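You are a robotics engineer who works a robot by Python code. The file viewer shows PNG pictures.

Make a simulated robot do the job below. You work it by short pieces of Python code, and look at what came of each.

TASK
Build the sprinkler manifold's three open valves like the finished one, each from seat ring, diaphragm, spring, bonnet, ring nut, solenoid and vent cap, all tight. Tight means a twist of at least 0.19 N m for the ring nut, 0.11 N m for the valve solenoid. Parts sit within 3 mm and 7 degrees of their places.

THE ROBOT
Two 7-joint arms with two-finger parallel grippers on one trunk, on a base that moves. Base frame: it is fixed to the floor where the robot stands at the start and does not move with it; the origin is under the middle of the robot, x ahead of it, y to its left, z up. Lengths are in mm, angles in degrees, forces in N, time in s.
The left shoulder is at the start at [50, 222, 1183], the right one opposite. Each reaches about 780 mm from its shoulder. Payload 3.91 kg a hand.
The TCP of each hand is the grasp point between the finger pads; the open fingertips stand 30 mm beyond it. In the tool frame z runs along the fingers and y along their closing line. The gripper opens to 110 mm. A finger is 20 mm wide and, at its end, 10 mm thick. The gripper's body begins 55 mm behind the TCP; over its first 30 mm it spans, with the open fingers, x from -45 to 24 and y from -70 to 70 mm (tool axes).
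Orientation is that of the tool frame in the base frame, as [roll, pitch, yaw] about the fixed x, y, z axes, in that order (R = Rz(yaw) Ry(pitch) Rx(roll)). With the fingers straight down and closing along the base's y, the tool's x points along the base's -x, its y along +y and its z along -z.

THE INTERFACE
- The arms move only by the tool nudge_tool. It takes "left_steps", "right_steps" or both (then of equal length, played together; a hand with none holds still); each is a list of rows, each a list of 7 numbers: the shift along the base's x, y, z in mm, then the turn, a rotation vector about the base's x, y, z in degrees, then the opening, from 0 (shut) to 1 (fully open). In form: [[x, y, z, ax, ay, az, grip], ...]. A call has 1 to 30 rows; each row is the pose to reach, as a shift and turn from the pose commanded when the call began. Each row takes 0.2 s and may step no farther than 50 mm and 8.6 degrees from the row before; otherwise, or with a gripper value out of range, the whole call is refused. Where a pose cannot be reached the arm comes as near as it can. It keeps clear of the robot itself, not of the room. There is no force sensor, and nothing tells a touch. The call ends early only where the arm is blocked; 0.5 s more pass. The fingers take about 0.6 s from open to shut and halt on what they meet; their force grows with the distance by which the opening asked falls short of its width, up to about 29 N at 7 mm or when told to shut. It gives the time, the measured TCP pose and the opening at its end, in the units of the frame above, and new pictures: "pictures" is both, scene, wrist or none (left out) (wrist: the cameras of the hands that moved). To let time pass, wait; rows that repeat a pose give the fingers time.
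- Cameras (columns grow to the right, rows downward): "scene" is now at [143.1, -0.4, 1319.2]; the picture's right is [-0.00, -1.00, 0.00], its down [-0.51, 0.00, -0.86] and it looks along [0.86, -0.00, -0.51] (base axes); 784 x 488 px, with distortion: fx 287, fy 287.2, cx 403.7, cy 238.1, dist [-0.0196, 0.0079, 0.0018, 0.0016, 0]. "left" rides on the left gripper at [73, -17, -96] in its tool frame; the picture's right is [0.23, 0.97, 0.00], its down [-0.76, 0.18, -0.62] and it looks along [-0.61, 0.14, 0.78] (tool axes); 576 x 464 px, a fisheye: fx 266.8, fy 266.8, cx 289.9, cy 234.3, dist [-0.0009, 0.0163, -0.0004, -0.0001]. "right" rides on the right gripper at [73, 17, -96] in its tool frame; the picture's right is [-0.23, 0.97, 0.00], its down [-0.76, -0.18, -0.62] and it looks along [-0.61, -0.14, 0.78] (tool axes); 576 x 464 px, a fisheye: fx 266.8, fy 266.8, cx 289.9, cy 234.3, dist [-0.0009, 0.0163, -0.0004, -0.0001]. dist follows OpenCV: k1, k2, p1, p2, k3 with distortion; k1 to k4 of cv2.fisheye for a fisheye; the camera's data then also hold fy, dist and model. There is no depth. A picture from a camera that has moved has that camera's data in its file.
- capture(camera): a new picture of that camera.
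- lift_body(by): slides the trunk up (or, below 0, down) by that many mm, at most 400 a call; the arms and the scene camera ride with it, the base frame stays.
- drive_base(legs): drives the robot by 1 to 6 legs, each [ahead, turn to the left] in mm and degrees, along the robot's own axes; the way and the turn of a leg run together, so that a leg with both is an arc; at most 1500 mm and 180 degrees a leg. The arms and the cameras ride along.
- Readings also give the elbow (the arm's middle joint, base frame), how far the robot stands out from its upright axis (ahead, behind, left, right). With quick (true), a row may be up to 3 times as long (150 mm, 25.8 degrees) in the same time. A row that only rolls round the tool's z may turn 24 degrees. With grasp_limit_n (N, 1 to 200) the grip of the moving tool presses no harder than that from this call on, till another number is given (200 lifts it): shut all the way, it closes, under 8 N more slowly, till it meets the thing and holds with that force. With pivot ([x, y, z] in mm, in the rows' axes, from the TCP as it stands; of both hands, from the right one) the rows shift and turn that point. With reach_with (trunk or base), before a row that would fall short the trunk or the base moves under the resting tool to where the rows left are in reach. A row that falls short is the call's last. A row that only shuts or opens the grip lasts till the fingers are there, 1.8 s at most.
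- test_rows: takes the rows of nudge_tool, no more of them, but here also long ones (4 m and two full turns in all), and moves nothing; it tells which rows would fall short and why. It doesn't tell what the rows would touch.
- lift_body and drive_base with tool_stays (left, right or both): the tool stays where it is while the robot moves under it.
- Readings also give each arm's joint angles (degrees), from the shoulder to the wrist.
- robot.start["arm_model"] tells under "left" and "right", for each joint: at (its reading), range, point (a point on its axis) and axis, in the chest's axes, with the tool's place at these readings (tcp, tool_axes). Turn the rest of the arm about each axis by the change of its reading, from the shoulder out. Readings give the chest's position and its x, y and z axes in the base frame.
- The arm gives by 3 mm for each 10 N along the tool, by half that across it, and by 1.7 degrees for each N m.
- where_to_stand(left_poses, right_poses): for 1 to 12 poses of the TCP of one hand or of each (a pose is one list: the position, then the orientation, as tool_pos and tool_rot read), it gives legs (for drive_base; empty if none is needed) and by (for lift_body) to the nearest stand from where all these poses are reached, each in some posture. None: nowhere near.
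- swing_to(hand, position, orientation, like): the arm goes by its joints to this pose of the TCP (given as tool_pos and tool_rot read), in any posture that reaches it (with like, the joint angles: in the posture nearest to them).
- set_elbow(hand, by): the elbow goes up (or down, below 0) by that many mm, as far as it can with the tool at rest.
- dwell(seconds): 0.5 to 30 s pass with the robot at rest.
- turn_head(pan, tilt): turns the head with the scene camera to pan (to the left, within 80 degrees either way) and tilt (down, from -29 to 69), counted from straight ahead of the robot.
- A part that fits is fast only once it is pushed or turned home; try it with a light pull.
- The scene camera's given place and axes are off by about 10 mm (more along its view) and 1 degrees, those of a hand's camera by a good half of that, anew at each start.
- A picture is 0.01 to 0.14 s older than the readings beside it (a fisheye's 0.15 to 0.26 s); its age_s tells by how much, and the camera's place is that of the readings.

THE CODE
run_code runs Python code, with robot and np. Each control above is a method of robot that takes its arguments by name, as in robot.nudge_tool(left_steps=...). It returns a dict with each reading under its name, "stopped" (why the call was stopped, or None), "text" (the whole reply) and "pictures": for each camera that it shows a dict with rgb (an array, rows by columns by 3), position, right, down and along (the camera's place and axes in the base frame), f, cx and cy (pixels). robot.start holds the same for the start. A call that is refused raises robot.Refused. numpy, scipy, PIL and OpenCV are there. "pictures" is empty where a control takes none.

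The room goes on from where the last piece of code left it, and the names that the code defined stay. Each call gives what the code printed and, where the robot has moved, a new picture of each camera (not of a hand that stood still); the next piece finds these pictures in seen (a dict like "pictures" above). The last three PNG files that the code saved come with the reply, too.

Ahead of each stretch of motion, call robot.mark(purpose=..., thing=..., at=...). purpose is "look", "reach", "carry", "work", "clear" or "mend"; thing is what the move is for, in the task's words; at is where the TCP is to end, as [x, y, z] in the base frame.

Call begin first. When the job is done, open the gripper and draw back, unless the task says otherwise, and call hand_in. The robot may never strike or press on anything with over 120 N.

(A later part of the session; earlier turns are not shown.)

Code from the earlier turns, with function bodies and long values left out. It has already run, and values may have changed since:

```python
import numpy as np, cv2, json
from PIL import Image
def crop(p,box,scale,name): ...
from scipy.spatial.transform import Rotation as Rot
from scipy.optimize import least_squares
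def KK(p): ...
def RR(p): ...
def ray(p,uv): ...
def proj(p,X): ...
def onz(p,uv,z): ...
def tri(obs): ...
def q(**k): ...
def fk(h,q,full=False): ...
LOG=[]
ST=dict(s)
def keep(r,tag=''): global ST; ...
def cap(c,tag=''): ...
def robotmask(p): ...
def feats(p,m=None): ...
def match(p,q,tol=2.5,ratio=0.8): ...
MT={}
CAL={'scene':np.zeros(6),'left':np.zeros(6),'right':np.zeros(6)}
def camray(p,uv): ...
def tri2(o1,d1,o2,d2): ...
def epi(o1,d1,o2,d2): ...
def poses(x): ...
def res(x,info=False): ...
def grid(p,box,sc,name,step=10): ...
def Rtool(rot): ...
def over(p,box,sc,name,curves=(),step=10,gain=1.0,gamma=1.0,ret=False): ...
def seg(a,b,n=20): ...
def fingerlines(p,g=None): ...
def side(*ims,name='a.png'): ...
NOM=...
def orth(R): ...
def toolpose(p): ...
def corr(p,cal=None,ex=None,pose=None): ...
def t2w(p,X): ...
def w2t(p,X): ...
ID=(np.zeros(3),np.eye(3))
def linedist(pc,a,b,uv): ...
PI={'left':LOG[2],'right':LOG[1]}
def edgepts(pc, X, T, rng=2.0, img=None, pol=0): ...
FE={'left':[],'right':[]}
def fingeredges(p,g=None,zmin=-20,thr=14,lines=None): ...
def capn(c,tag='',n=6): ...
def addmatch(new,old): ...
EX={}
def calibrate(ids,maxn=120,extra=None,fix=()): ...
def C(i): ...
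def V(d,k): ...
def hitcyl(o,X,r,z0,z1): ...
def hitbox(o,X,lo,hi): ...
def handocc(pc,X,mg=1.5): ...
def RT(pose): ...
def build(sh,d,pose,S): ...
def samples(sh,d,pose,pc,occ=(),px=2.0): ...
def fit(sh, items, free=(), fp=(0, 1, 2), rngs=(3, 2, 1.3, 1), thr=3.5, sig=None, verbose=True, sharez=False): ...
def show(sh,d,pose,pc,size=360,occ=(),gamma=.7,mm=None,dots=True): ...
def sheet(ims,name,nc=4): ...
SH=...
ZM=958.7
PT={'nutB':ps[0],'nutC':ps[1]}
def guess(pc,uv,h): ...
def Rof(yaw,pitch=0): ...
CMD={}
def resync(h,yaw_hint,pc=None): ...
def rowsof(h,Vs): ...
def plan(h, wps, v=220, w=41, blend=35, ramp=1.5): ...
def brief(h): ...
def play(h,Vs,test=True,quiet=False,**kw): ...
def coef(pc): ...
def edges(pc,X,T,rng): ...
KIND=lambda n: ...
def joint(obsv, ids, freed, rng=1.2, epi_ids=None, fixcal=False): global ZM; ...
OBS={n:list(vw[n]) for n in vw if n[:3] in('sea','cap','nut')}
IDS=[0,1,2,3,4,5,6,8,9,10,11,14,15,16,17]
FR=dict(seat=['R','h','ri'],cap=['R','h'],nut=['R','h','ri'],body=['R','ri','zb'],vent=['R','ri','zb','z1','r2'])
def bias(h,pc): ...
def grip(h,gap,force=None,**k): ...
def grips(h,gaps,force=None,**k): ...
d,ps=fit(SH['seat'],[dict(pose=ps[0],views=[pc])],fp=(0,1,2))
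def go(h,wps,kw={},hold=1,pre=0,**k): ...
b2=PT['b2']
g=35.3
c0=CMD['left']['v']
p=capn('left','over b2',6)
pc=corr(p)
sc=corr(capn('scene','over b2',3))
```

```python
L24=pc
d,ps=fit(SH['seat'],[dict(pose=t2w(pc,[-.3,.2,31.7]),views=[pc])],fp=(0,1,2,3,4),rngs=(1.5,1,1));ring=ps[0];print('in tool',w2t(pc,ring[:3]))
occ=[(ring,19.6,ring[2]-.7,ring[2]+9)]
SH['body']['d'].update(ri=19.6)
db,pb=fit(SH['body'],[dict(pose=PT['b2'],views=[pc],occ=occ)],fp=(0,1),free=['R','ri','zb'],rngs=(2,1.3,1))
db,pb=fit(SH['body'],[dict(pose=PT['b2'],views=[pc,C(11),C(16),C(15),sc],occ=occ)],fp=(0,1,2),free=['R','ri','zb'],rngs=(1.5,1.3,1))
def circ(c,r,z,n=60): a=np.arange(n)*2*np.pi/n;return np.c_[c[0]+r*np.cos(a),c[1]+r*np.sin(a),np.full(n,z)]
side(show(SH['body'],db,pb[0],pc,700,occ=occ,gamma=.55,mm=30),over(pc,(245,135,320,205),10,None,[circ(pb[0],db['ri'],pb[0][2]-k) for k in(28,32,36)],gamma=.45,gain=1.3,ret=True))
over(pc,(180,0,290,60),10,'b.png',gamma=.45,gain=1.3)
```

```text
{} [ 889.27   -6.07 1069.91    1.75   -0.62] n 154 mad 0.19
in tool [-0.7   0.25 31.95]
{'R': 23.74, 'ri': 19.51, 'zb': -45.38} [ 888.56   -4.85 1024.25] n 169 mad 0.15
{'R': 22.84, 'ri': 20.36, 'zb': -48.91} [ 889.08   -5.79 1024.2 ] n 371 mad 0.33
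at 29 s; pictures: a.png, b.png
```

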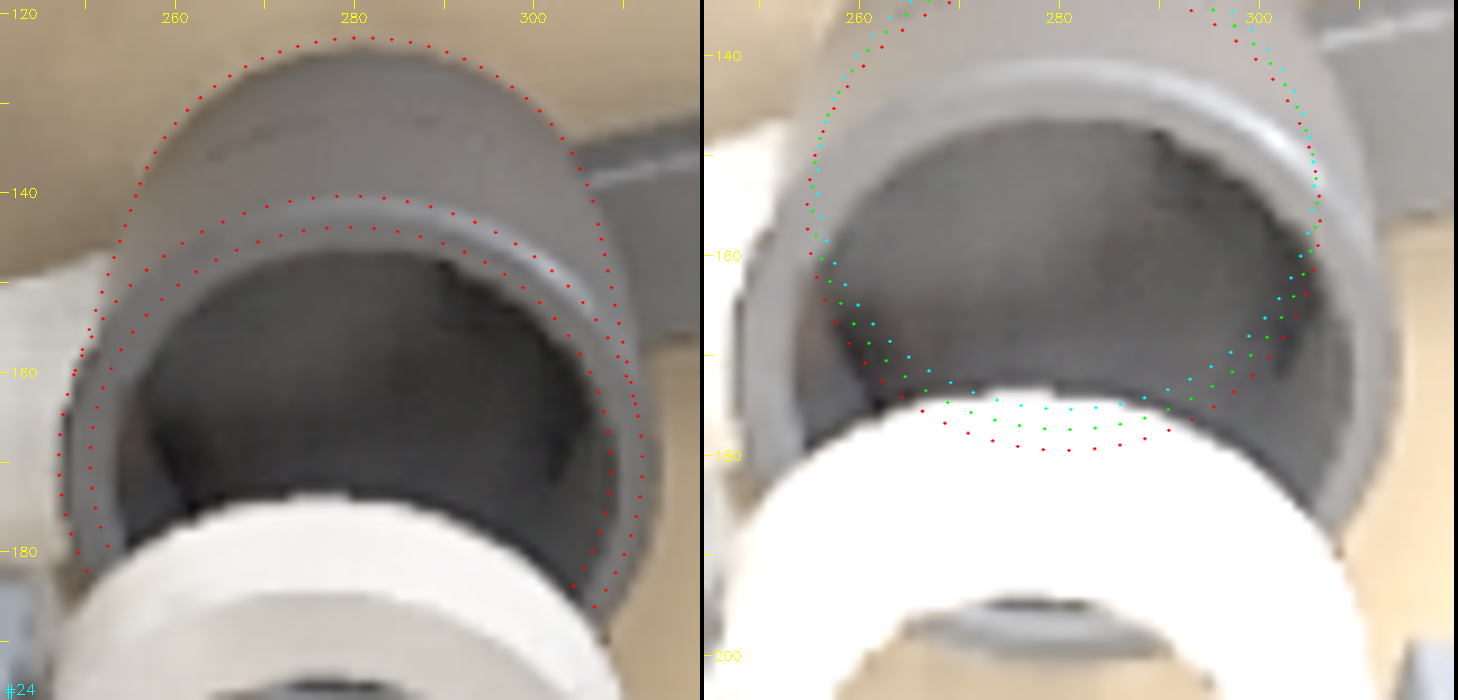

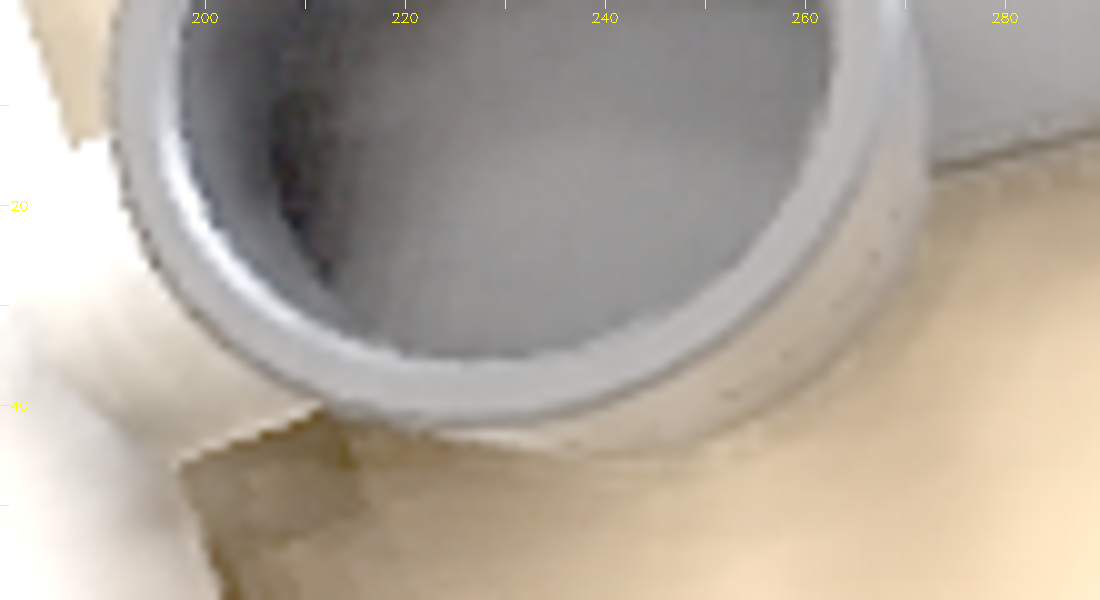

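```python
ZB=975.3
BODY=dict(cyl=[('R',0,'H','bs'),('R2','H','H','f')],circ=[('ri','H')],d=dict(R=23.5,R2=23.3,ri=19.6,H=47))
for H0 in(44,47,50):
    BODY['d']['H']=H0
    db,pb=fit(BODY,[dict(pose=[888.6,-5.5,ZB],views=[pc],occ=occ),dict(pose=[893,-124,ZB],views=[pc])],fp=(0,1),free=['R','R2','ri','H'],rngs=(3,2,1.3,1))
for n in('v1','v2','v3','capC','nutB','capB'):
    print(n,PT[n][:3],end=' ');fit(SH[KIND(n)],[dict(pose=PT[n],views=[pc])],fp=(0,1),rngs=(2,1.3,1))
sheet([show(BODY,db,pb[0],pc,500,occ=occ,gamma=.55,mm=32),show(BODY,db,pb[1],pc,500,gamma=.55,mm=32),show(BODY,db,pb[0],sc,500,gamma=.55),show(BODY,db,pb[1],C(14),500,gamma=.55),show(BODY,db,pb[1],corr(LOG[22]),500,gamma=.55),show(SH['vent'],SH['vent']['d'],PT['v2'],pc,500)],'a.png',3)
```

```text
{'R': 23.99, 'R2': 24.13, 'ri': 19.6, 'H': 46.24} [888.94  -3.76 975.3 ] [ 893.   -123.66  975.3 ] n 120 mad 0.21
{'R': 23.91, 'R2': 24.53, 'ri': 19.6, 'H': 44.47} [888.96  -3.84 975.3 ] [ 893.11 -123.06  975.3 ] n 116 mad 0.22
{'R': 23.97, 'R2': 24.12, 'ri': 19.6, 'H': 46.37} [888.94  -3.79 975.3 ] [ 892.98 -123.65  975.3 ] n 120 mad 0.19
v1 [ 810.31  108.95 1000.31] {} [ 809.85  111.76 1000.31] n 108 mad 0.25
v2 [ 814.43   -9.02 1000.31] {} [ 814.34   -8.43 1000.31] n 90 mad 0.42
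v3 [ 818.68 -126.99 1000.31] {} [ 819.55 -127.9  1000.31] n 32 mad 0.43
capC [730.71 -49.99 957.73] {} [730.38 -48.98 957.73] n 49 mad 0.43
nutB [684.55  55.76 957.73] {} [683.02  58.67 957.73] n 162 mad 0.24
capB [713.19 153.41 957.73] {} [712.8  156.58 957.73] n 72 mad 0.12
at 29 s; pictures: a.png
```

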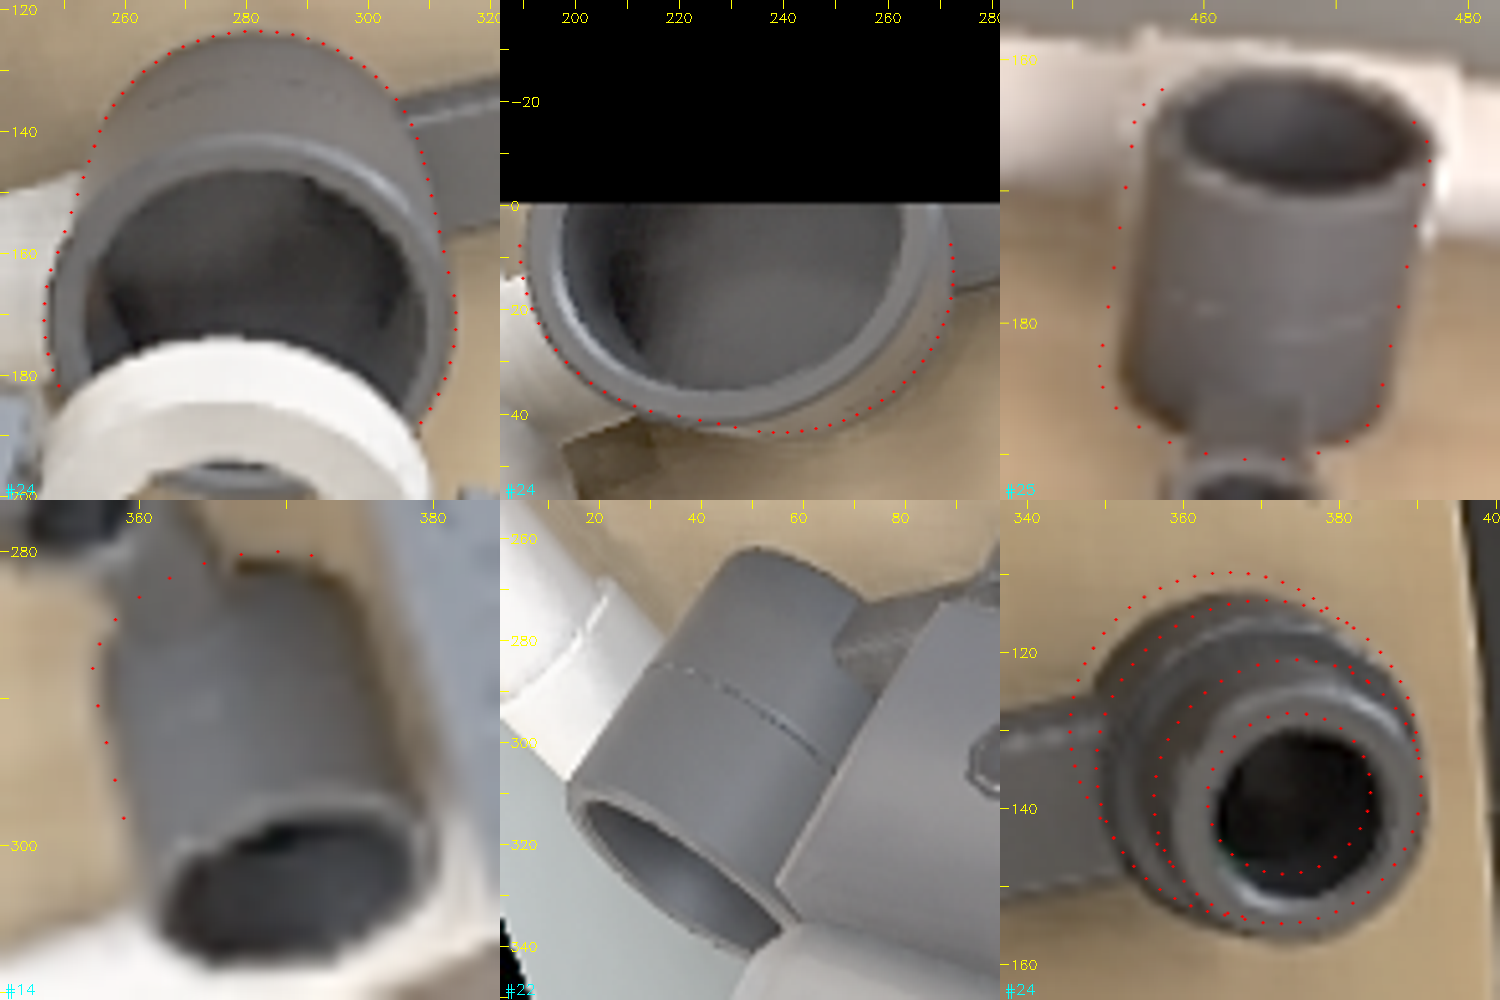

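```python
_hc=hitcyl
def hitcyl(o,X,r,z0,z1):
    return _hc(o,X,r,z0,z1) if z1>z0 else np.zeros(len(X),bool)
OCC={24:occ}
_samples=samples
def samples(sh,d,pose,pc,occ=(),px=2.0): return _samples(sh,d,pose,pc,list(occ)+OCC.get(pc['i'],[]),px)
def posefit(i,names,rngs=(5,4,3,2,1.2),sig=(2,.4)):
    ex=np.zeros(6)
    for rng in rngs:
        pc=corr(LOG[i],ex=ex);ob=[]
        for n in names:
            sh=SH[KIND(n)];S,X,T=samples(sh,sh['d'],PT[n],pc)
            if len(S)<6: continue
            uv,nn,st=edges(pc,X,T,rng);k=st>5
            if k.sum()>5: ob.append((X[k],uv[k],nn[k],np.minimum(1,st[k]/14)*min(1,np.sqrt(25/k.sum())),n))
        def f(x):
            q=corr(LOG[i],ex=x);e=np.concatenate([((proj(q,X)-uv)*nn).sum(1) for X,uv,nn,w,n in ob])/max(.35,.3*rng)
            return np.r_[np.concatenate([o[3] for o in ob])*np.sign(e)*np.sqrt(np.log1p(e*e)),x[:3]/sig[0],x[3:]/sig[1]]
        ex=least_squares(f,ex).x
    q=corr(LOG[i],ex=ex);print(i,ex,{n:round(float(np.median(abs(((proj(q,X)-uv)*nn).sum(1)))),2) for X,uv,nn,w,n in ob});return ex
e24=posefit(24,['v1','v2','v3','capA','capB','capC','nutA','nutB','seatA'])
e19=posefit(19,['nutC','nutB','capC','capB'])
e22=posefit(22,['nutC','seatC','v3'])
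e17=posefit(17,['nutC','nutB','capC','capB','v3','v1','seatC'])
for i in(17,19,21,22,24): print(i,LOG[i]['rot'],Rot.from_matrix(RR(LOG[i])@NOM['left'][1].T).as_euler('xyz',degrees=True))
```

```text
24 [ 0.68 -2.5  -0.07 -0.06 -0.06  0.02] {'v1': 0.35, 'v2': 0.43, 'v3': 0.43, 'capA': 0.22, 'capB': 0.24, 'capC': 0.31, 'nutA': 0.18, 'nutB': 0.22, 'seatA': 0.15}
19 [ 0.4  -1.17 -0.21 -0.09  0.02  0.06] {'nutC': 0.37, 'nutB': 0.36, 'capC': 0.26, 'capB': 0.14}
22 [ 1.37 -2.64  0.56  0.23 -0.16 -0.16] {'nutC': 0.28, 'seatC': 0.21, 'v3': 0.22}
17 [-0.49  0.09  0.49  0.02  0.06 -0.04] {'nutC': 0.4, 'nutB': 0.25, 'capC': 0.33, 'capB': 0.18, 'v3': 0.29, 'v1': 0.19, 'seatC': 0.14}
17 [ 179.9    0.  -179.9] [ 179.81    0.02 -179.91]
19 [-179.7    0.2 -180. ] [-179.82    0.25 -179.93]
21 [-180.     0.  -114.9] [ 179.96    0.02 -114.92]
22 [-180.     0.  -114.9] [ 179.95   -0.11 -114.85]
24 [-180.    -0.1 -115. ] [ 179.85   -0.02 -114.95]
at 29 s; pictures: none, as the robot has not moved
```

```python
for i in(16,18,20,25): posefit(i,['v1','v2','v3','capB','capC','nutB','nutC','seatC'],rngs=(2,1.2),sig=(2,.1))
EX[24]=e24;EX[19]=e19;EX[22]=e22
SH['body']=dict(cyl=[('R','zb',0,'bsf')],circ=[('ri',0)],d=dict(R=23.6,ri=19.7,zb=-47))
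for n in('b1','b2','b3'): PT[n][2]=1022.5;PT[n][0]+=1
L24=C(24);r_=t2w(L24,[-.5,.25,31.8]);OCC[24]=[(r_,19.6,r_[2]-.7,r_[2]+9)]
OBS.pop('seatB')
for n in('v1','v2','capA','capB','capC','nutA','nutB','seatA','b2','b3'): OBS[n].append(24)
for n in('nutC','seatC','b3'): OBS[n].append(22)
OBS['b1']+=[19]
IDS+=[19,22,24]
import inspect
src_joint=None
PSIG=[1.2,.08]
def setprior(t,r):
    c=joint.__code__
    print([k for k in c.co_consts if isinstance(k,float)])
setprior(1,1)
```

```text
16 [-0.05 -0.12 -0.37 -0.01 -0.03 -0.01] {'v1': 0.09, 'v2': 0.09, 'v3': 0.18, 'capB': 0.08, 'capC': 0.08, 'nutB': 0.08, 'nutC': 0.17, 'seatC': 0.17}
18 [ 0.07 -0.14 -0.48 -0.02 -0.02 -0.02] {'v1': 0.13, 'v2': 0.1, 'v3': 0.19, 'capB': 0.08, 'capC': 0.13, 'nutB': 0.14, 'nutC': 0.18, 'seatC': 0.18}
20 [ 0.14 -0.26 -0.6  -0.01 -0.03  0.01] {'v1': 0.17, 'v2': 0.18, 'v3': 0.61, 'capB': 0.11, 'capC': 0.08, 'nutB': 0.15, 'nutC': 0.15, 'seatC': 0.16}
25 [ 0.18 -0.25 -0.52  0.01 -0.02 -0.  ] {'v1': 0.17, 'v2': 0.1, 'v3': 0.19, 'capB': 0.08, 'capC': 0.17, 'nutB': 0.16, 'nutC': 0.18, 'seatC': 0.16}
[0.001, 0.4, 0.04, 1.5, 0.3, 0.0001, 0.7, 0.8]
at 29 s; pictures: none, as the robot has not moved
```

```python
FO={'left':np.zeros(3),'right':np.zeros(3)}
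def joint(obsv,ids,freed,rng=1.2,psig=(1.0,.06),fsig=1e-3,fixcal=False,quiet=False):
    global ZM
    cams=['scene','left','right'];names={};x0=[];mu=[];sg=[]
    def add(k,v,m,s_):
        names[k]=slice(len(x0),len(x0)+len(v));x0.extend(v);mu.extend(m);sg.extend(s_)
    for c in cams: add(c,CAL[c],CAL[c] if fixcal else [0]*6,[1e-3]*6 if fixcal else [7,7,9,.6,.6,.6])
    for h in FO: add('fo'+h,FO[h] if fsig>.01 else np.zeros(3),[0]*3,[fsig]*3)
    for i in ids: add(i,EX.get(i,np.zeros(6)),[0]*6,[.3]*3+[.03]*3 if LOG[i]['cam']=='scene' else [psig[0]]*3+[psig[1]]*3)
    zs={}
    for n in obsv:
        add(n,PT[n][:2],PT[n][:2],[5,5]);zk='z'+(KIND(n) if len(n)==2 else 'mat');zs[n]=zk
        if zk not in names: add(zk,[PT[n][2]],[PT[n][2]],[4])
    for k,fr in freed.items(): add('d'+k,[SH[k]['d'][a] for a in fr],[SH[k]['d'][a] for a in fr],[2]*len(fr))
    x0,mu,sg=map(np.array,(x0,mu,sg));blocks=[];rob=lambda e:np.sign(e)*np.sqrt(np.log1p(e*e));cache={}
    def cam(x,i):
        key=(i,x[names[LOG[i]['cam']]].tobytes(),x[names[i]].tobytes())
        if key not in cache: cache[key]=corr(LOG[i],x[names[LOG[i]['cam']]],x[names[i]])
        return cache[key]
    for n,vs in obsv.items():
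        k=KIND(n);sh=SH[k]
        for i in vs:
            if i not in ids: continue
            pc=C(i);S,X,T=samples(sh,sh['d'],PT[n],pc)
            if len(S)<6: continue
            uv,nn,st=edges(pc,X,T,rng);kk=np.where(st>4)[0]
            if len(kk)<6: continue
            S=[S[a] for a in kk];fr=freed.get(k,[]);X0=build(sh,sh['d'],np.zeros(5),S)
            dX=[build(sh,{**sh['d'],a:sh['d'][a]+1},np.zeros(5),S)-X0 for a in fr];d0=np.array([sh['d'][a] for a in fr])
            w=np.minimum(1,st[kk]/14)*min(1,np.sqrt(25/len(kk)))
            def f(x,n=n,k=k,i=i,X0=X0,dX=dX,d0=d0,uv=uv[kk],nn=nn[kk],w=w):
                X=X0+np.r_[x[names[n]],x[names[zs[n]]]]
                if dX: X=X+np.tensordot(x[names['d'+k]]-d0,dX,1)
                return w*rob(((proj(cam(x,i),X)-uv)*nn).sum(1)/.35)
            blocks.append((f,[LOG[i]['cam'],i,n,zs[n]]+(['d'+k] if fr else [])))
    rs=np.random.RandomState(0)
    for (i,j),g in MT.items():
        if i not in ids or j not in ids or len(g)<12: continue
        p,q=C(i),C(j)
        if np.linalg.norm(p['position']-q['position'])<20: continue
        d1,d2=ray(p,p['kp'][g[:,0]]),ray(q,q['kp'][g[:,1]]);X,t1,t2=tri2(p['position'],d1,q['position'],d2);e=epi(p['position'],d1,q['position'],d2)
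        k=np.where((t1>80)&(t2>80)&(abs(e)<1.5)&(X[:,2]>-150))[0]
        if len(k)<8: continue
        k=k[np.argsort(t1[k]*rs.uniform(.3,1,len(k)))[:100]]
        def f(x,i=i,j=j,c1=d1[k]@RR(p),c2=d2[k]@RR(q)):
            a,b=cam(x,i),cam(x,j);return .7*rob(epi(a['position'],c1@RR(a).T,b['position'],c2@RR(b).T)/.35)
        blocks.append((f,list({LOG[i]['cam'],LOG[j]['cam']})+[i,j]))
    for h in FE:
        fe=[(np.array(a,float),np.array(b,float),camray(PI[h],uv)) for a,b,uv in FE[h]];w=min(1,np.sqrt(200/sum(len(c) for a,b,c in fe)))
        def f(x,h=h,fe=fe,w=w):
            pc=corr(PI[h],x[names[h]],pose=ID);o=pc['position']-x[names['fo'+h]];R=RR(pc);out=[]
            for a,b,c in fe:
                n=np.cross(a-o,b-o);out.append(w*rob(c@R.T@n/np.linalg.norm(n)*267/.5))
            return np.concatenate(out)
        blocks.append((f,[h,'fo'+h]))
    x=x0.copy()
    for it in range(6):
        H=np.diag(1/sg**2);b=(x-mu)/sg**2;cache.clear()
        for f,ks in blocks:
            idx=np.concatenate([np.arange(names[k].start,names[k].stop) for k in ks]);r0=f(x);J=np.zeros((len(r0),len(idx)))
            for c,k in enumerate(idx):
                y=x.copy();y[k]+=1e-4;J[:,c]=(f(y)-r0)/1e-4
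            H[np.ix_(idx,idx)]+=J.T@J;b[idx]+=J.T@r0
        x=x-np.linalg.solve(H,b)*(.55 if it<2 else .8)
    sd=np.sqrt(np.diag(np.linalg.inv(H)))
    for c in cams: CAL[c]=x[names[c]].copy()
    for h in FO: FO[h]=x[names['fo'+h]].copy()
    for i in ids: EX[i]=x[names[i]].copy()
    for n in obsv: PT[n]=np.r_[x[names[n]],x[names[zs[n]]],0,0]
    for k,fr in freed.items(): SH[k]['d'].update(zip(fr,map(float,x[names['d'+k]])))
    if 'zmat' in names: ZM=float(x[names['zmat']][0])
    if not quiet:
        for c in cams: print(c,CAL[c],sd[names[c]])
        print('finger offs',FO,sd[names['foleft']])
        for k,fr in freed.items(): print(k,{a:round(SH[k]['d'][a],2) for a in fr})
        print({k:(round(float(x[names[k]][0]),2),round(float(sd[names[k]][0]),2)) for k in set(zs.values())})
for rg in(2.2,1.5,1.2,1.1): joint(OBS,IDS,FR,rg,fsig=3,quiet=rg>1.15)
for i in IDS: print(i,LOG[i]['cam'],EX[i])
print({n:PT[n][:3] for n in('b1','b2','b3','v1','v2','v3')})
bd=SH['body'];sheet([show(bd,bd['d'],PT[n],C(i),500,gamma=.55,mm=34) for n,i in(('b2',24),('b3',24),('b3',22),('b3',14),('b2',16))]+[show(SH['vent'],SH['vent']['d'],PT['v2'],C(24),500)],'a.png',3)
```

```text
scene [ 1.53 -4.95  4.21  0.2  -0.14 -0.84] [0.61 0.81 0.83 0.04 0.04 0.03]
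left [ 8.27 -3.83 -0.79  0.47  0.02  0.62] [0.59 0.77 0.89 0.04 0.04 0.04]
right [-10.9   -1.75   0.01   0.04   0.34   0.24] [0.78 0.87 1.   0.04 0.05 0.04]
finger offs {'left': array([ 1.37,  0.8 , -0.12]), 'right': array([ 1.33,  0.61, -0.48])} [0.55 0.58 1.05]
seat {'R': 18.75, 'h': 8.33, 'ri': 11.23}
cap {'R': 18.3, 'h': 23.66}
nut {'R': 28.82, 'h': 19.93, 'ri': 17.77}
body {'R': 23.47, 'ri': 20.2, 'zb': -48.27}
vent {'R': 17.5, 'ri': 8.71, 'zb': -25.06, 'z1': -10.77, 'r2': 14.04}
{'zbody': (1024.04, 1.06), 'zmat': (958.43, 1.05), 'zvent': (1000.72, 1.05)}
0 scene [-0.02  0.01 -0.07 -0.01  0.01 -0.  ]
1 right [-0.27  0.4   0.05 -0.03  0.    0.02]
2 left [ 0.12  0.01 -0.3  -0.02 -0.    0.04]
3 left [ 0.18  0.02  0.24 -0.   -0.06 -0.02]
4 right [-0.2   0.3   0.78 -0.01 -0.05  0.07]
5 scene [-0.07  0.14  0.1  -0.01  0.01 -0.01]
6 scene [ 0.11 -0.05 -0.14 -0.    0.   -0.  ]
8 left [-0.03  0.22  0.38 -0.04  0.02  0.04]
9 right [-0.12  0.33 -0.34 -0.02  0.01  0.01]
10 scene [ 0.12 -0.03  0.01  0.   -0.01  0.01]
11 scene [-0.1   0.03  0.22  0.01 -0.01 -0.  ]
14 left [ 0.48 -0.03 -1.11  0.03 -0.03  0.02]
15 right [-0.59 -1.12 -0.46  0.    0.06 -0.07]
16 scene [ 0.04 -0.1  -0.11  0.01 -0.    0.01]
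17 left [-0.82  0.69  0.57  0.06  0.05 -0.04]
19 left [-0.05 -0.55  0.08 -0.06  0.    0.01]
22 left [ 0.81 -0.17  0.58 -0.    0.01 -0.04]
24 left [-0.32 -0.05 -0.46 -0.   -0.01  0.01]
{'b1': array([ 882.83,  112.75, 1024.04]), 'b2': array([ 887.15,   -5.3 , 1024.04]), 'b3': array([ 891.28, -122.69, 1024.04]), 'v1': array([ 808.34,  109.98, 1000.72]), 'v2': array([ 812.43,   -7.8 , 1000.72]), 'v3': array([ 816.9 , -125.57, 1000.72])}
at 29 s; pictures: a.png
```

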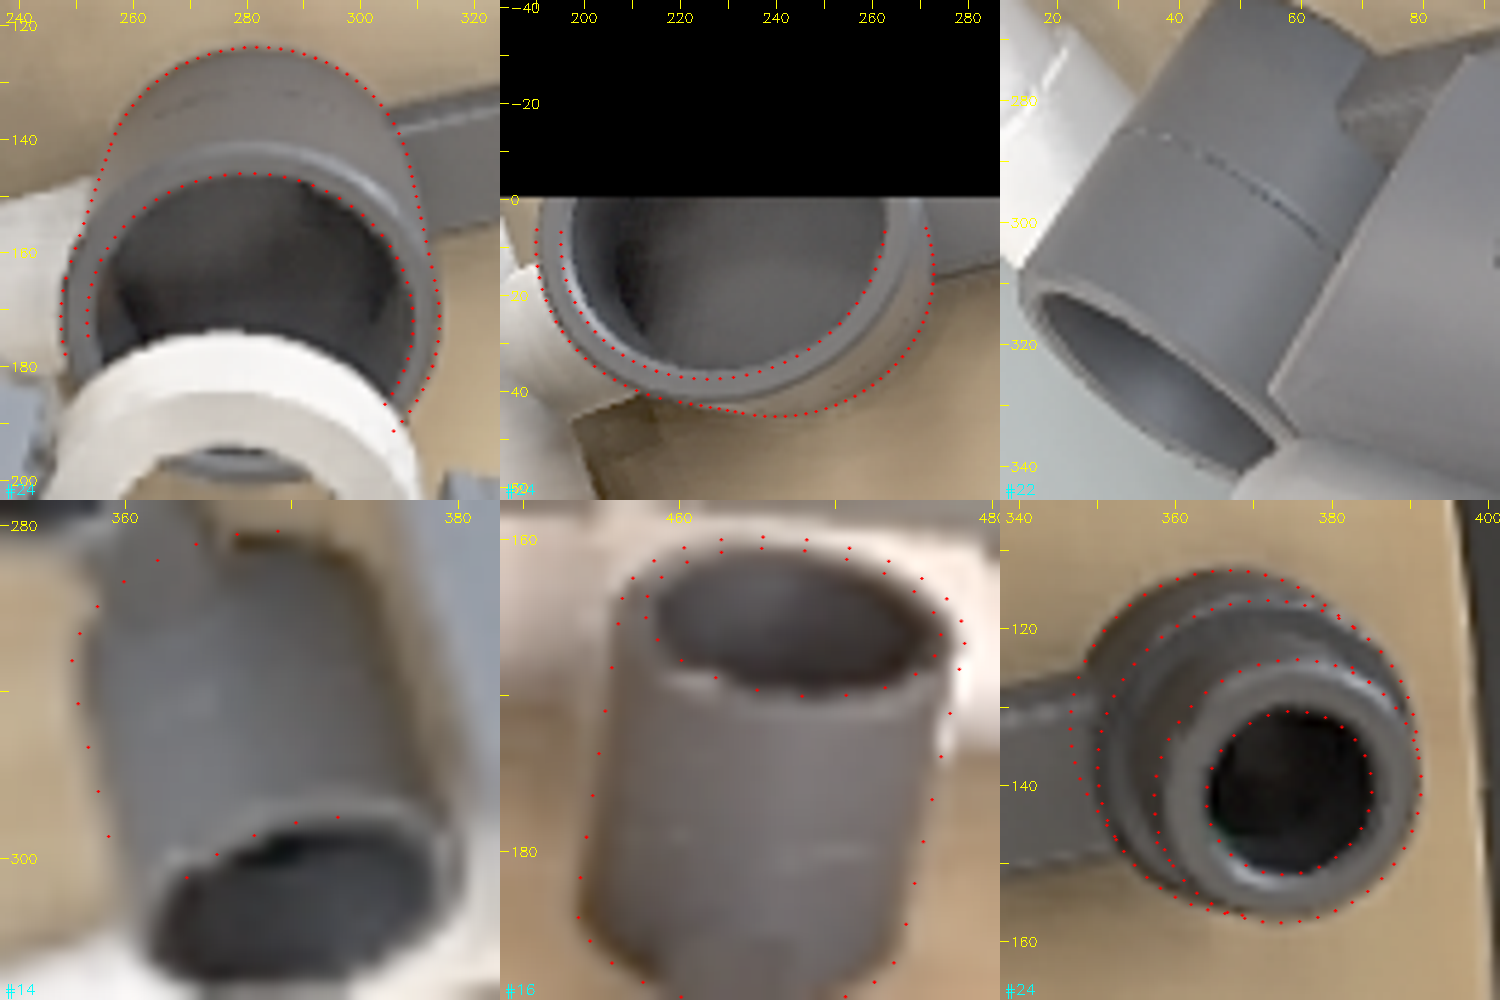

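```python
L24=C(24)
def polar(pc,c,z,r0,r1,name=None,gamma=.5,ret=False):
    # top view of the plane z, rectified round c
    n=700;g=np.linspace(-r1,r1,n);X=np.stack(np.meshgrid(-g,-g)[::-1],-1).reshape(-1,2)+c[:2]
    uv=proj(pc,np.c_[X,np.full(len(X),z)]).reshape(n,n,2).astype(np.float32)
    src=LOG[pc['i']].get('flt',pc['rgb']).astype(np.float32)
    im=(255*np.clip(cv2.remap(src,uv[...,0],uv[...,1],cv2.INTER_CUBIC)/255,0,1)**gamma).astype(np.uint8)
    for r in r0:
        for a in np.arange(72)*np.pi/36: cv2.circle(im,(int((n/2-.5+r*np.cos(a)*n/2/r1)*8),int((n/2-.5+r*np.sin(a)*n/2/r1)*8)),9,(255,0,0),-1,cv2.LINE_AA,3)
    cv2.drawMarker(im,(n//2,n//2),(0,255,0),0,14,1)
    if name: Image.fromarray(im).save(name)
    return im
d,ps=fit(SH['seat'],[dict(pose=t2w(L24,[1,1,31.7]),views=[dict(L24,i=24)])],fp=(0,1,2),rngs=(1.5,1,1)) if False else (None,None)
o_=OCC.pop(24)
d,ps=fit(SH['seat'],[dict(pose=t2w(L24,[1,1,31.7]),views=[L24])],fp=(0,1,2),rngs=(1.5,1,1));ring=ps[0];print(w2t(L24,ring[:3]),L24['T'])
OCC[24]=[(ring,19.6,ring[2]-.7,ring[2]+9)]
side(polar(L24,PT['b2'],1023.3,[19.5,23.4],30),polar(L24,ring,ring[2]+8.2,[11.3,18.6],30,gamma=1.3))
```

```text
{} [ 887.54   -7.54 1070.37] n 150 mad 0.14
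[ 1.2   0.94 31.04] [ 888.94   -6.84 1101.41]
at 29 s; pictures: a.png
```

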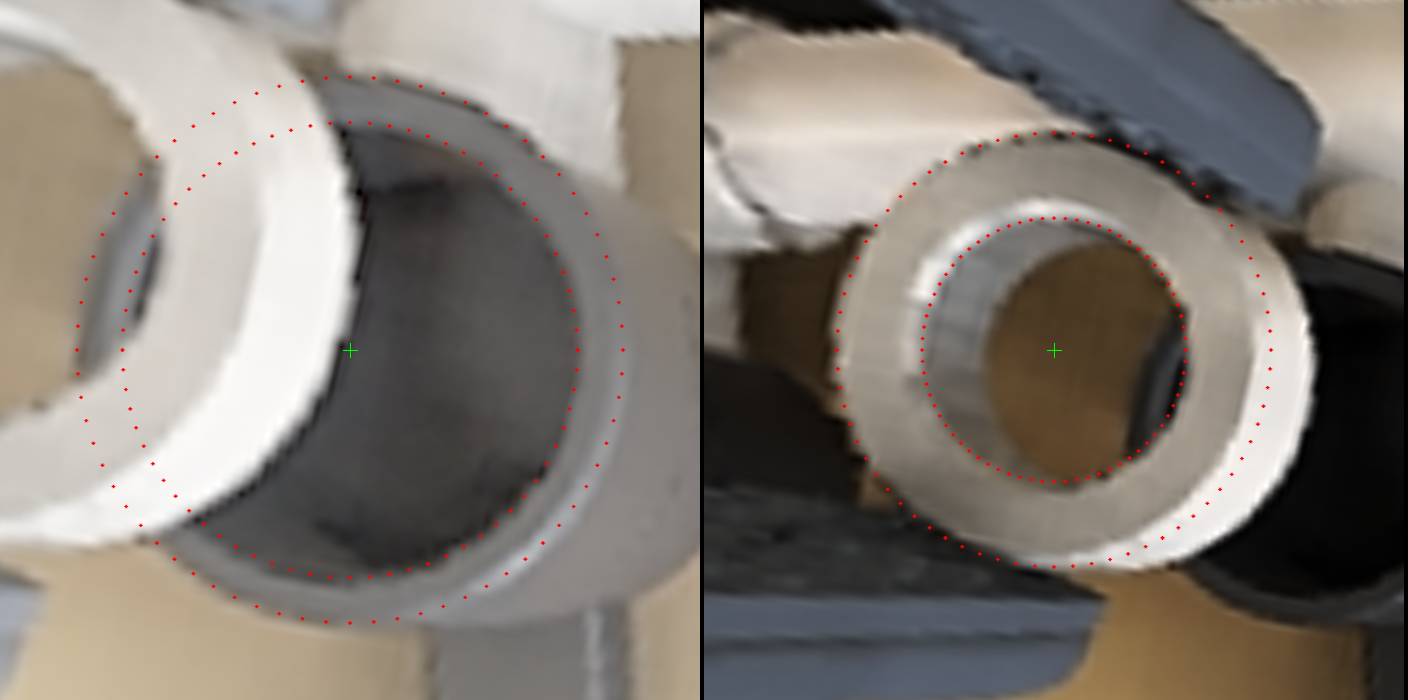

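```python
ZR=1023.5
SH['body']['d'].update(ri=19.5,R=23.4,zb=-47.8)
for n in('b1','b2','b3'): PT[n][2]=ZR
def rel(h,dx,v=80,gap=None,yaw=None,via=None,**k):
    c=CMD[h]['v'];w=[]
    if via is not None: w.append((*(c[:3]+via),c[3],c[4],c[5]))
    return go(h,w+[(*(c[:3]+dx),c[3] if yaw is None else yaw,c[4] if gap is None else gap,c[5])],v=v,**k)
dx=np.r_[PT['b2'][:2]-ring[:2],ZR+4-ring[2]];print(dx)
rel('left',dx,via=dx*[1,1,.5],v=70,ramp=2)
p=capn('left','b2 low',4);pc=corr(p);print(p['i'],pc['T'])
d,ps=fit(SH['seat'],[dict(pose=t2w(pc,[1.2,.9,31.1]),views=[pc])],fp=(0,1,2),rngs=(1.5,1,1));ring=ps[0];print(w2t(pc,ring[:3]))
OCC[p['i']]=[(ring,19.3,ring[2]-.5,ring[2]+9)]
db,pb=fit(SH['body'],[dict(pose=PT['b2'],views=[pc])],fp=(0,1,2),rngs=(2,1.3,1),sig={2:.6})
print('offset',pb[0][:3]-ring[:3])
side(show(SH['body'],db,pb[0],pc,700,gamma=.55,mm=34),polar(pc,pb[0],pb[0][2],[19.5,23.4],30))
```

```text
[ -0.39   2.25 -42.87]
left t 30.1 pos [889.0, -3.8, 1059.8] err [0.12 0.13 0.67] rot [-180.0, 0.0, -114.9] gap 37.3 j [108.4, 58.3, -116.8, 61.0, -76.3, 85.1, -70.5] chest z 1224.4 
26 [ 889.01   -3.92 1059.68]
{} [ 887.61   -4.62 1028.62] n 156 mad 0.24
[ 1.25  0.97 31.06]
{} [ 887.7    -4.72 1022.12] n 121 mad 0.30
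offset [ 0.08 -0.09 -6.5 ]
at 30 s; pictures: scene, left, a.png
```

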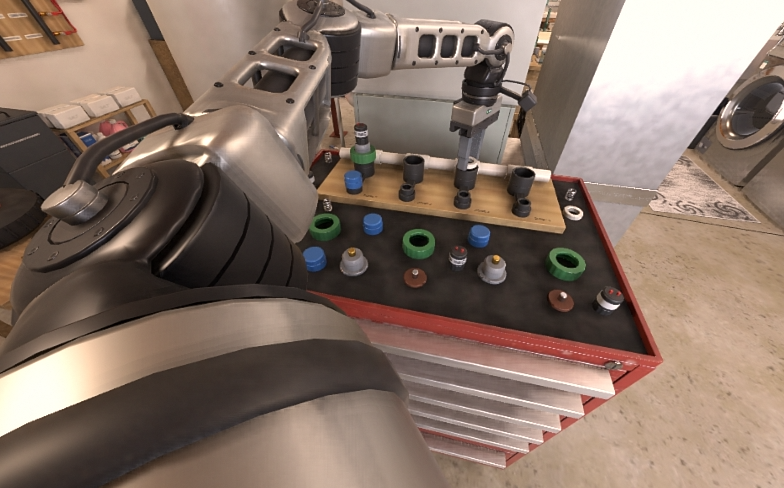

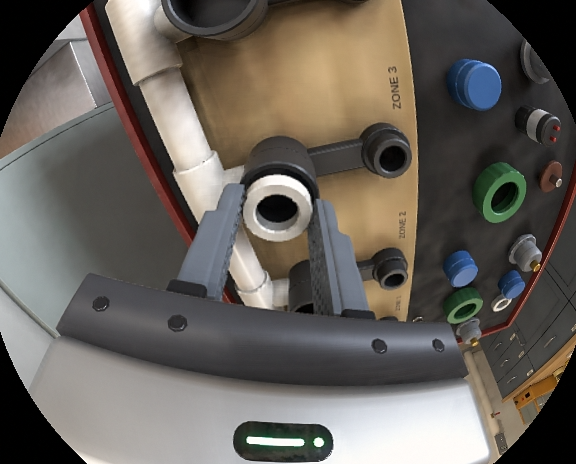

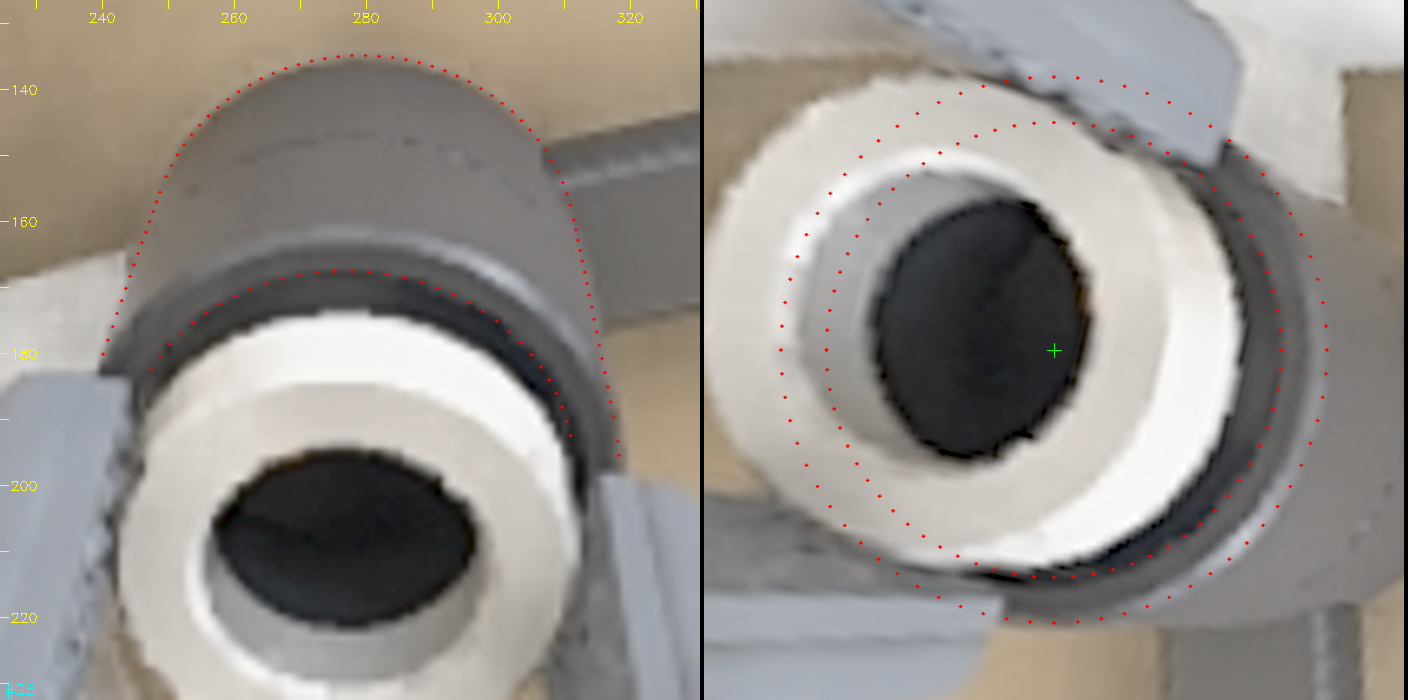

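```python
L26=pc
rel('left',np.array([0,-.3,-7.0]),v=25,ramp=1)
p=capn('left','b2 in',2);pc=corr(p);print(p['i'],pc['T'])
im1=over(pc,(225,130,335,250),6,None,gamma=.6,ret=True)
robot.mark(purpose='clear',thing='seat ring',at=[float(v) for v in CMD['left']['v'][:3]])
grips('left',[45,45,45],200)
p=capn('left','b2 released',4);pc=corr(p)
side(im1,over(pc,(225,130,335,250),6,None,gamma=.6,ret=True))
```

```text
left t 31.1 pos [887.9, -4.4, 1055.3] err [-0.98 -0.17  3.17] rot [-180.0, 0.0, -114.9] gap 37.3 j [107.8, 58.3, -116.7, 60.8, -76.3, 84.7, -70.6] chest z 1223.8 
27 [ 888.12   -4.18 1055.38]
left t 32.1 pos [888.8, -5.0, 1055.8] err [-0.08 -0.77  3.67] rot [-179.9, 0.0, -114.9] gap 44.8 j [107.8, 58.2, -116.7, 60.7, -76.3, 84.6, -70.6] chest z 1223.7
at 32 s; pictures: scene, left, a.png
```

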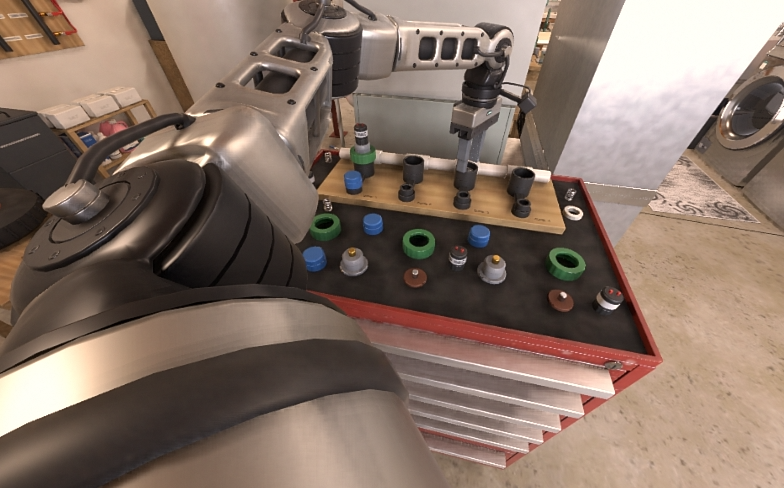

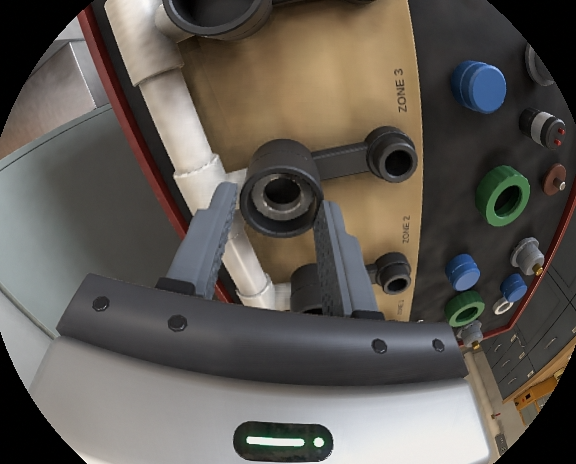

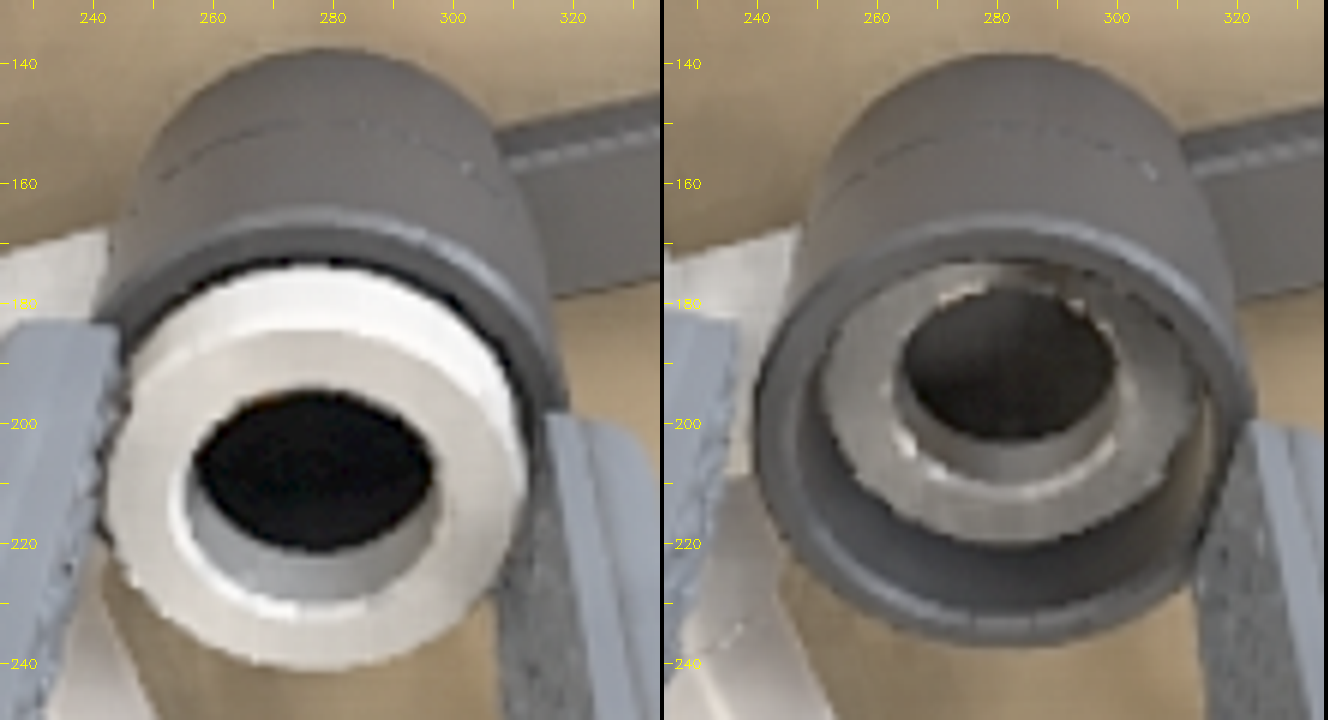

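```python
L28=pc;print(pc['i'],pc['T'])
db,pb=fit(SH['body'],[dict(pose=PT['b2'],views=[pc])],fp=(0,1,2),rngs=(2,1.3,1));print(w2t(pc,pb[0][:3]))
db,pb=fit(SH['body'],[dict(pose=PT['b2'],views=[pc])],fp=(0,1,2),free=['ri','R','zb'],rngs=(2,1.3,1));print(w2t(pc,pb[0][:3]))
RIN=dict(cyl=[('R',0,0,'f')],circ=[('ri',0)],d=dict(R=18.6,ri=11.3))
for dz in(-14,-17,-20):
    dr,pr=fit(RIN,[dict(pose=[*pb[0][:2],ZR+dz],views=[pc])],fp=(0,1,2),rngs=(3,2,1.3,1))
dr,pr=fit(RIN,[dict(pose=pr[0],views=[pc])],fp=(0,1,2,3,4),rngs=(1.3,1))
sheet([show(SH['body'],db,pb[0],pc,500,gamma=.55,mm=34),show(RIN,dr,pr[0],pc,500,gamma=.55,mm=28),cv2.resize(polar(pc,pb[0],pb[0][2],[19.5,23.4],30),(500,500))],'a.png',3)
print(posefit(pc['i'],['v1','v2','capA','capB','capC','nutA','nutB','seatA'],rngs=(3,2,1.2)))
```

```text
28 [ 889.03   -5.18 1055.82]
{} [ 885.84   -5.02 1023.83] n 222 mad 0.32
[ 1.2   3.04 31.99]
{'ri': 19.41, 'R': 23.93, 'zb': -47.2} [ 885.93   -4.16 1022.25] n 236 mad 0.15
[ 0.38  3.32 33.56]
{} [ 885.78   -3.89 1010.32] n 110 mad 0.22
{} [ 885.78   -3.87 1010.3 ] n 110 mad 0.23
{} [ 886.03   -3.07 1000.93] n 70 mad 0.26
{} [ 885.68   -3.89 1002.56   -1.38   -0.36] n 73 mad 0.23
28 [ 1.47 -0.68  0.44 -0.26  0.22 -0.02] {'v1': 0.25, 'v2': 0.46, 'capA': 0.28, 'capB': 0.32, 'capC': 0.28, 'nutA': 0.17, 'nutB': 0.29, 'seatA': 0.21}
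[ 1.47 -0.68  0.44 -0.26  0.22 -0.02]
at 32 s; pictures: a.png
```

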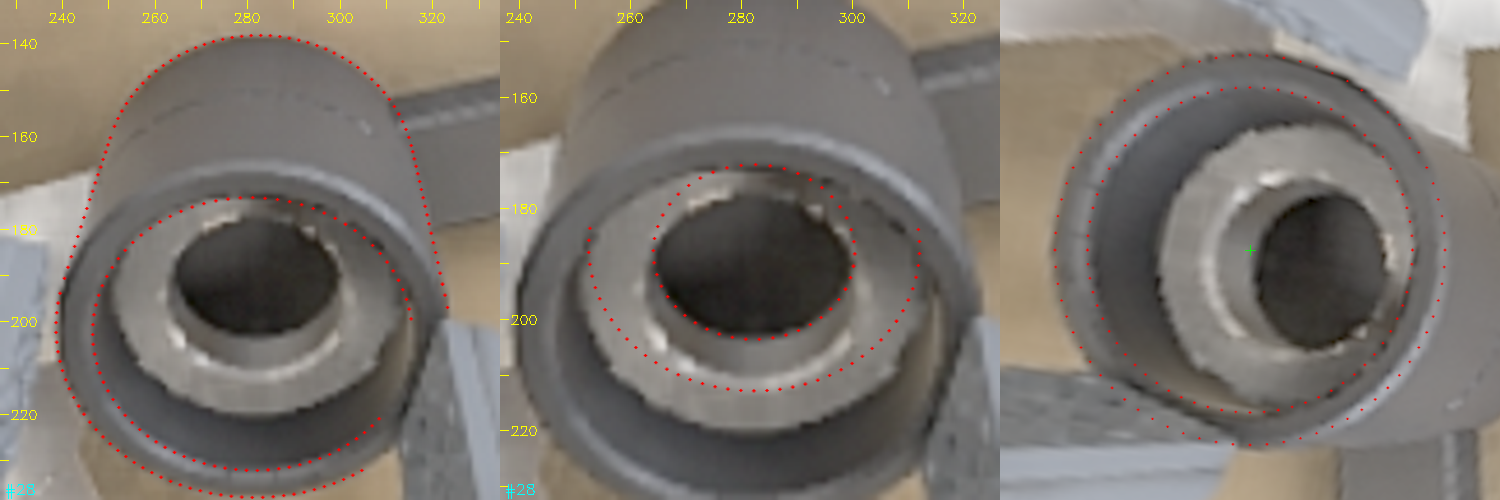

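```python
ZR=1024.8
SH['body']['d'].update(ri=19.1,R=23.5,zb=-48.6)
for n in('b1','b2','b3'): PT[n][2]=1024.2
for n in PT:
    if len(n)>2: PT[n][2]=ZM
print(ZM,PT['seatA'])
def aim(h,xy,z,yaw,pitch=0):
    # TCP pose that centres the pads on xy
    o=Rof(yaw,pitch)@np.r_[FO[h][:2],0];return np.array([xy[0]-o[0],xy[1]-o[1],z])
tg=aim('left',PT['seatA'],ZM+31.6,270);c0=CMD['left']['v']
robot.mark(purpose='reach',thing='seat ring',at=[float(v) for v in tg])
go('left',[(c0[0],c0[1],1100,245,45,0,120),(tg[0]+25,tg[1]-20,1085,268,50),(tg[0],tg[1],1030,270,49),(*tg,270,48,0,70)],v=230,ramp=2)
p=capn('left','seatA pre',3);pc=corr(p)
d,ps=fit(SH['seat'],[dict(pose=PT['seatA'],views=[pc])],fp=(0,1,2));print('in tool',w2t(pc,ps[0][:3])-FO['left'],p['i'],pc['T'])
```

```text
958.4321589089952 [591.41 277.79 958.43   0.     0.  ]
left t 35.6 pos [592.8, 278.6, 990.6] err [ 0.6  -0.56  0.57] rot [180.0, -0.1, -89.9] gap 48.7 j [94.9, 146.3, -100.3, 134.1, -98.1, 87.4, -57.1] chest z 1218.8 
{} [590.36 276.91 957.57] n 200 mad 0.19
in tool [ 0.61  1.12 32.92] 29 [592.28 278.95 990.37]
at 36 s; pictures: scene, left
```

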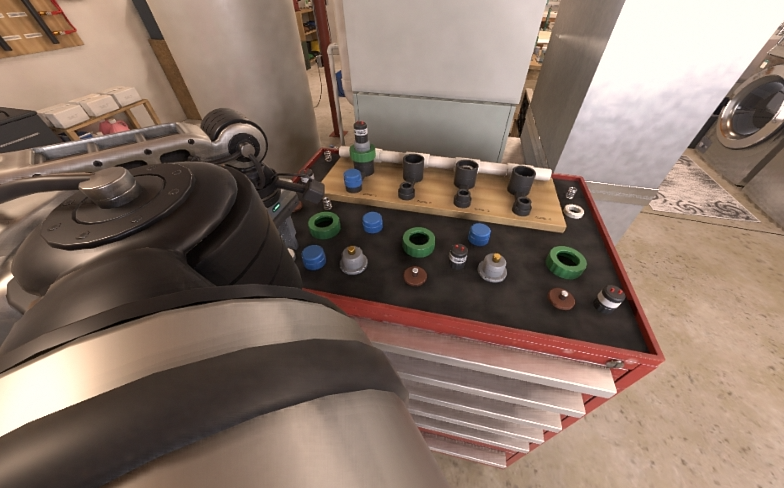

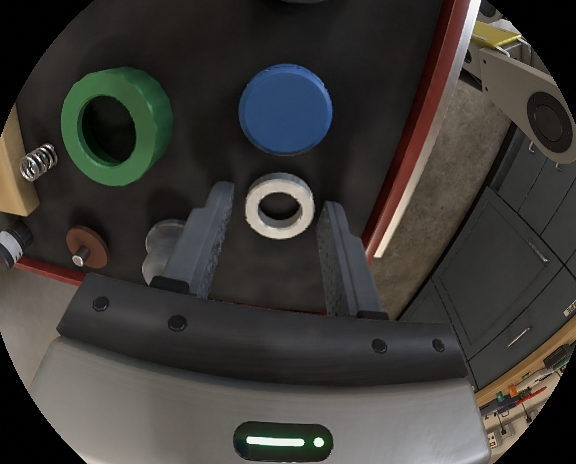

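```python
def closeon(h,dx,gaps,force):
    Vs=[];c=CMD[h]['v']
    for k,g in enumerate(gaps):
        v=c.copy();v[:3]+=np.array(dx)*min(1,(k+1)/2);v[4]=g;Vs.append(v)
    return play(h,Vs,test=False,grasp_limit_n=force)
L29=pc
closeon('left',[-1.1,-.5,-1.4],[44,40.5,35.3,35.3,35.3],5)
p=capn('left','seatA held',2);pc=corr(p)
d,ps=fit(SH['seat'],[dict(pose=ps[0],views=[pc])],fp=(0,1,2));print('in tool',w2t(pc,ps[0][:3]),p['i'],pc['T'])
assert 36<ST['left_finger_gap']<38.5
held=w2t(pc,ps[0][:3]);g=35.3;c0=CMD['left']['v'];b1=PT['b1'];tg=b1[:3]-Rof(270)@held;tg[2]=ZR+held[2]
robot.mark(purpose='carry',thing='seat ring',at=[float(v) for v in tg])
go('left',[(c0[0],c0[1],1060,270,g,0,110),(tg[0]-40,tg[1]+15,1110,270,g),(tg[0],tg[1],1100,270,g,0,120)],v=200,ramp=2)
p=capn('left','over b1',4);pc=corr(p);print(p['i'],pc['T'])
d,ps=fit(SH['seat'],[dict(pose=t2w(pc,held),views=[pc])],fp=(0,1,2),rngs=(1.5,1,1));ring=ps[0];print(w2t(pc,ring[:3]))
OCC[p['i']]=[(ring,19.3,ring[2]-.5,ring[2]+9)]
db,pb=fit(SH['body'],[dict(pose=PT['b1'],views=[pc])],fp=(0,1,2),rngs=(3,2,1.3,1),sig={2:.4})
print('offset',pb[0][:3]-ring[:3])
side(show(SH['body'],db,pb[0],pc,700,gamma=.55,mm=34),polar(pc,pb[0],pb[0][2],[19.1,23.5],30))
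```

```text
left t 37.6 pos [591.5, 278.4, 989.7] err [ 0.4  -0.26  1.07] rot [180.0, 0.0, -90.0] gap 37.1 j [92.9, 146.1, -99.8, 134.5, -97.5, 85.9, -56.7] chest z 1218.1 
{} [590.44 276.89 958.68] n 180 mad 0.14
in tool [ 1.45  1.   31.22] 30 [591.45 278.3  989.89]
left t 41.0 pos [883.5, 112.8, 1099.5] err [-0.33 -1.4  -0.5 ] rot [-179.9, 0.0, -90.0] gap 37.1 j [87.3, 75.6, -71.7, 68.0, -96.7, 104.1, -54.0] chest z 1219.2 
31 [ 883.4   112.92 1099.66]
{} [ 882.44  111.61 1068.33] n 169 mad 0.13
[ 1.35  1.   31.33]
{} [ 882.13  112.03 1024.22] n 125 mad 0.41
offset [ -0.31   0.42 -44.11]
at 41 s; pictures: scene, left, a.png
```

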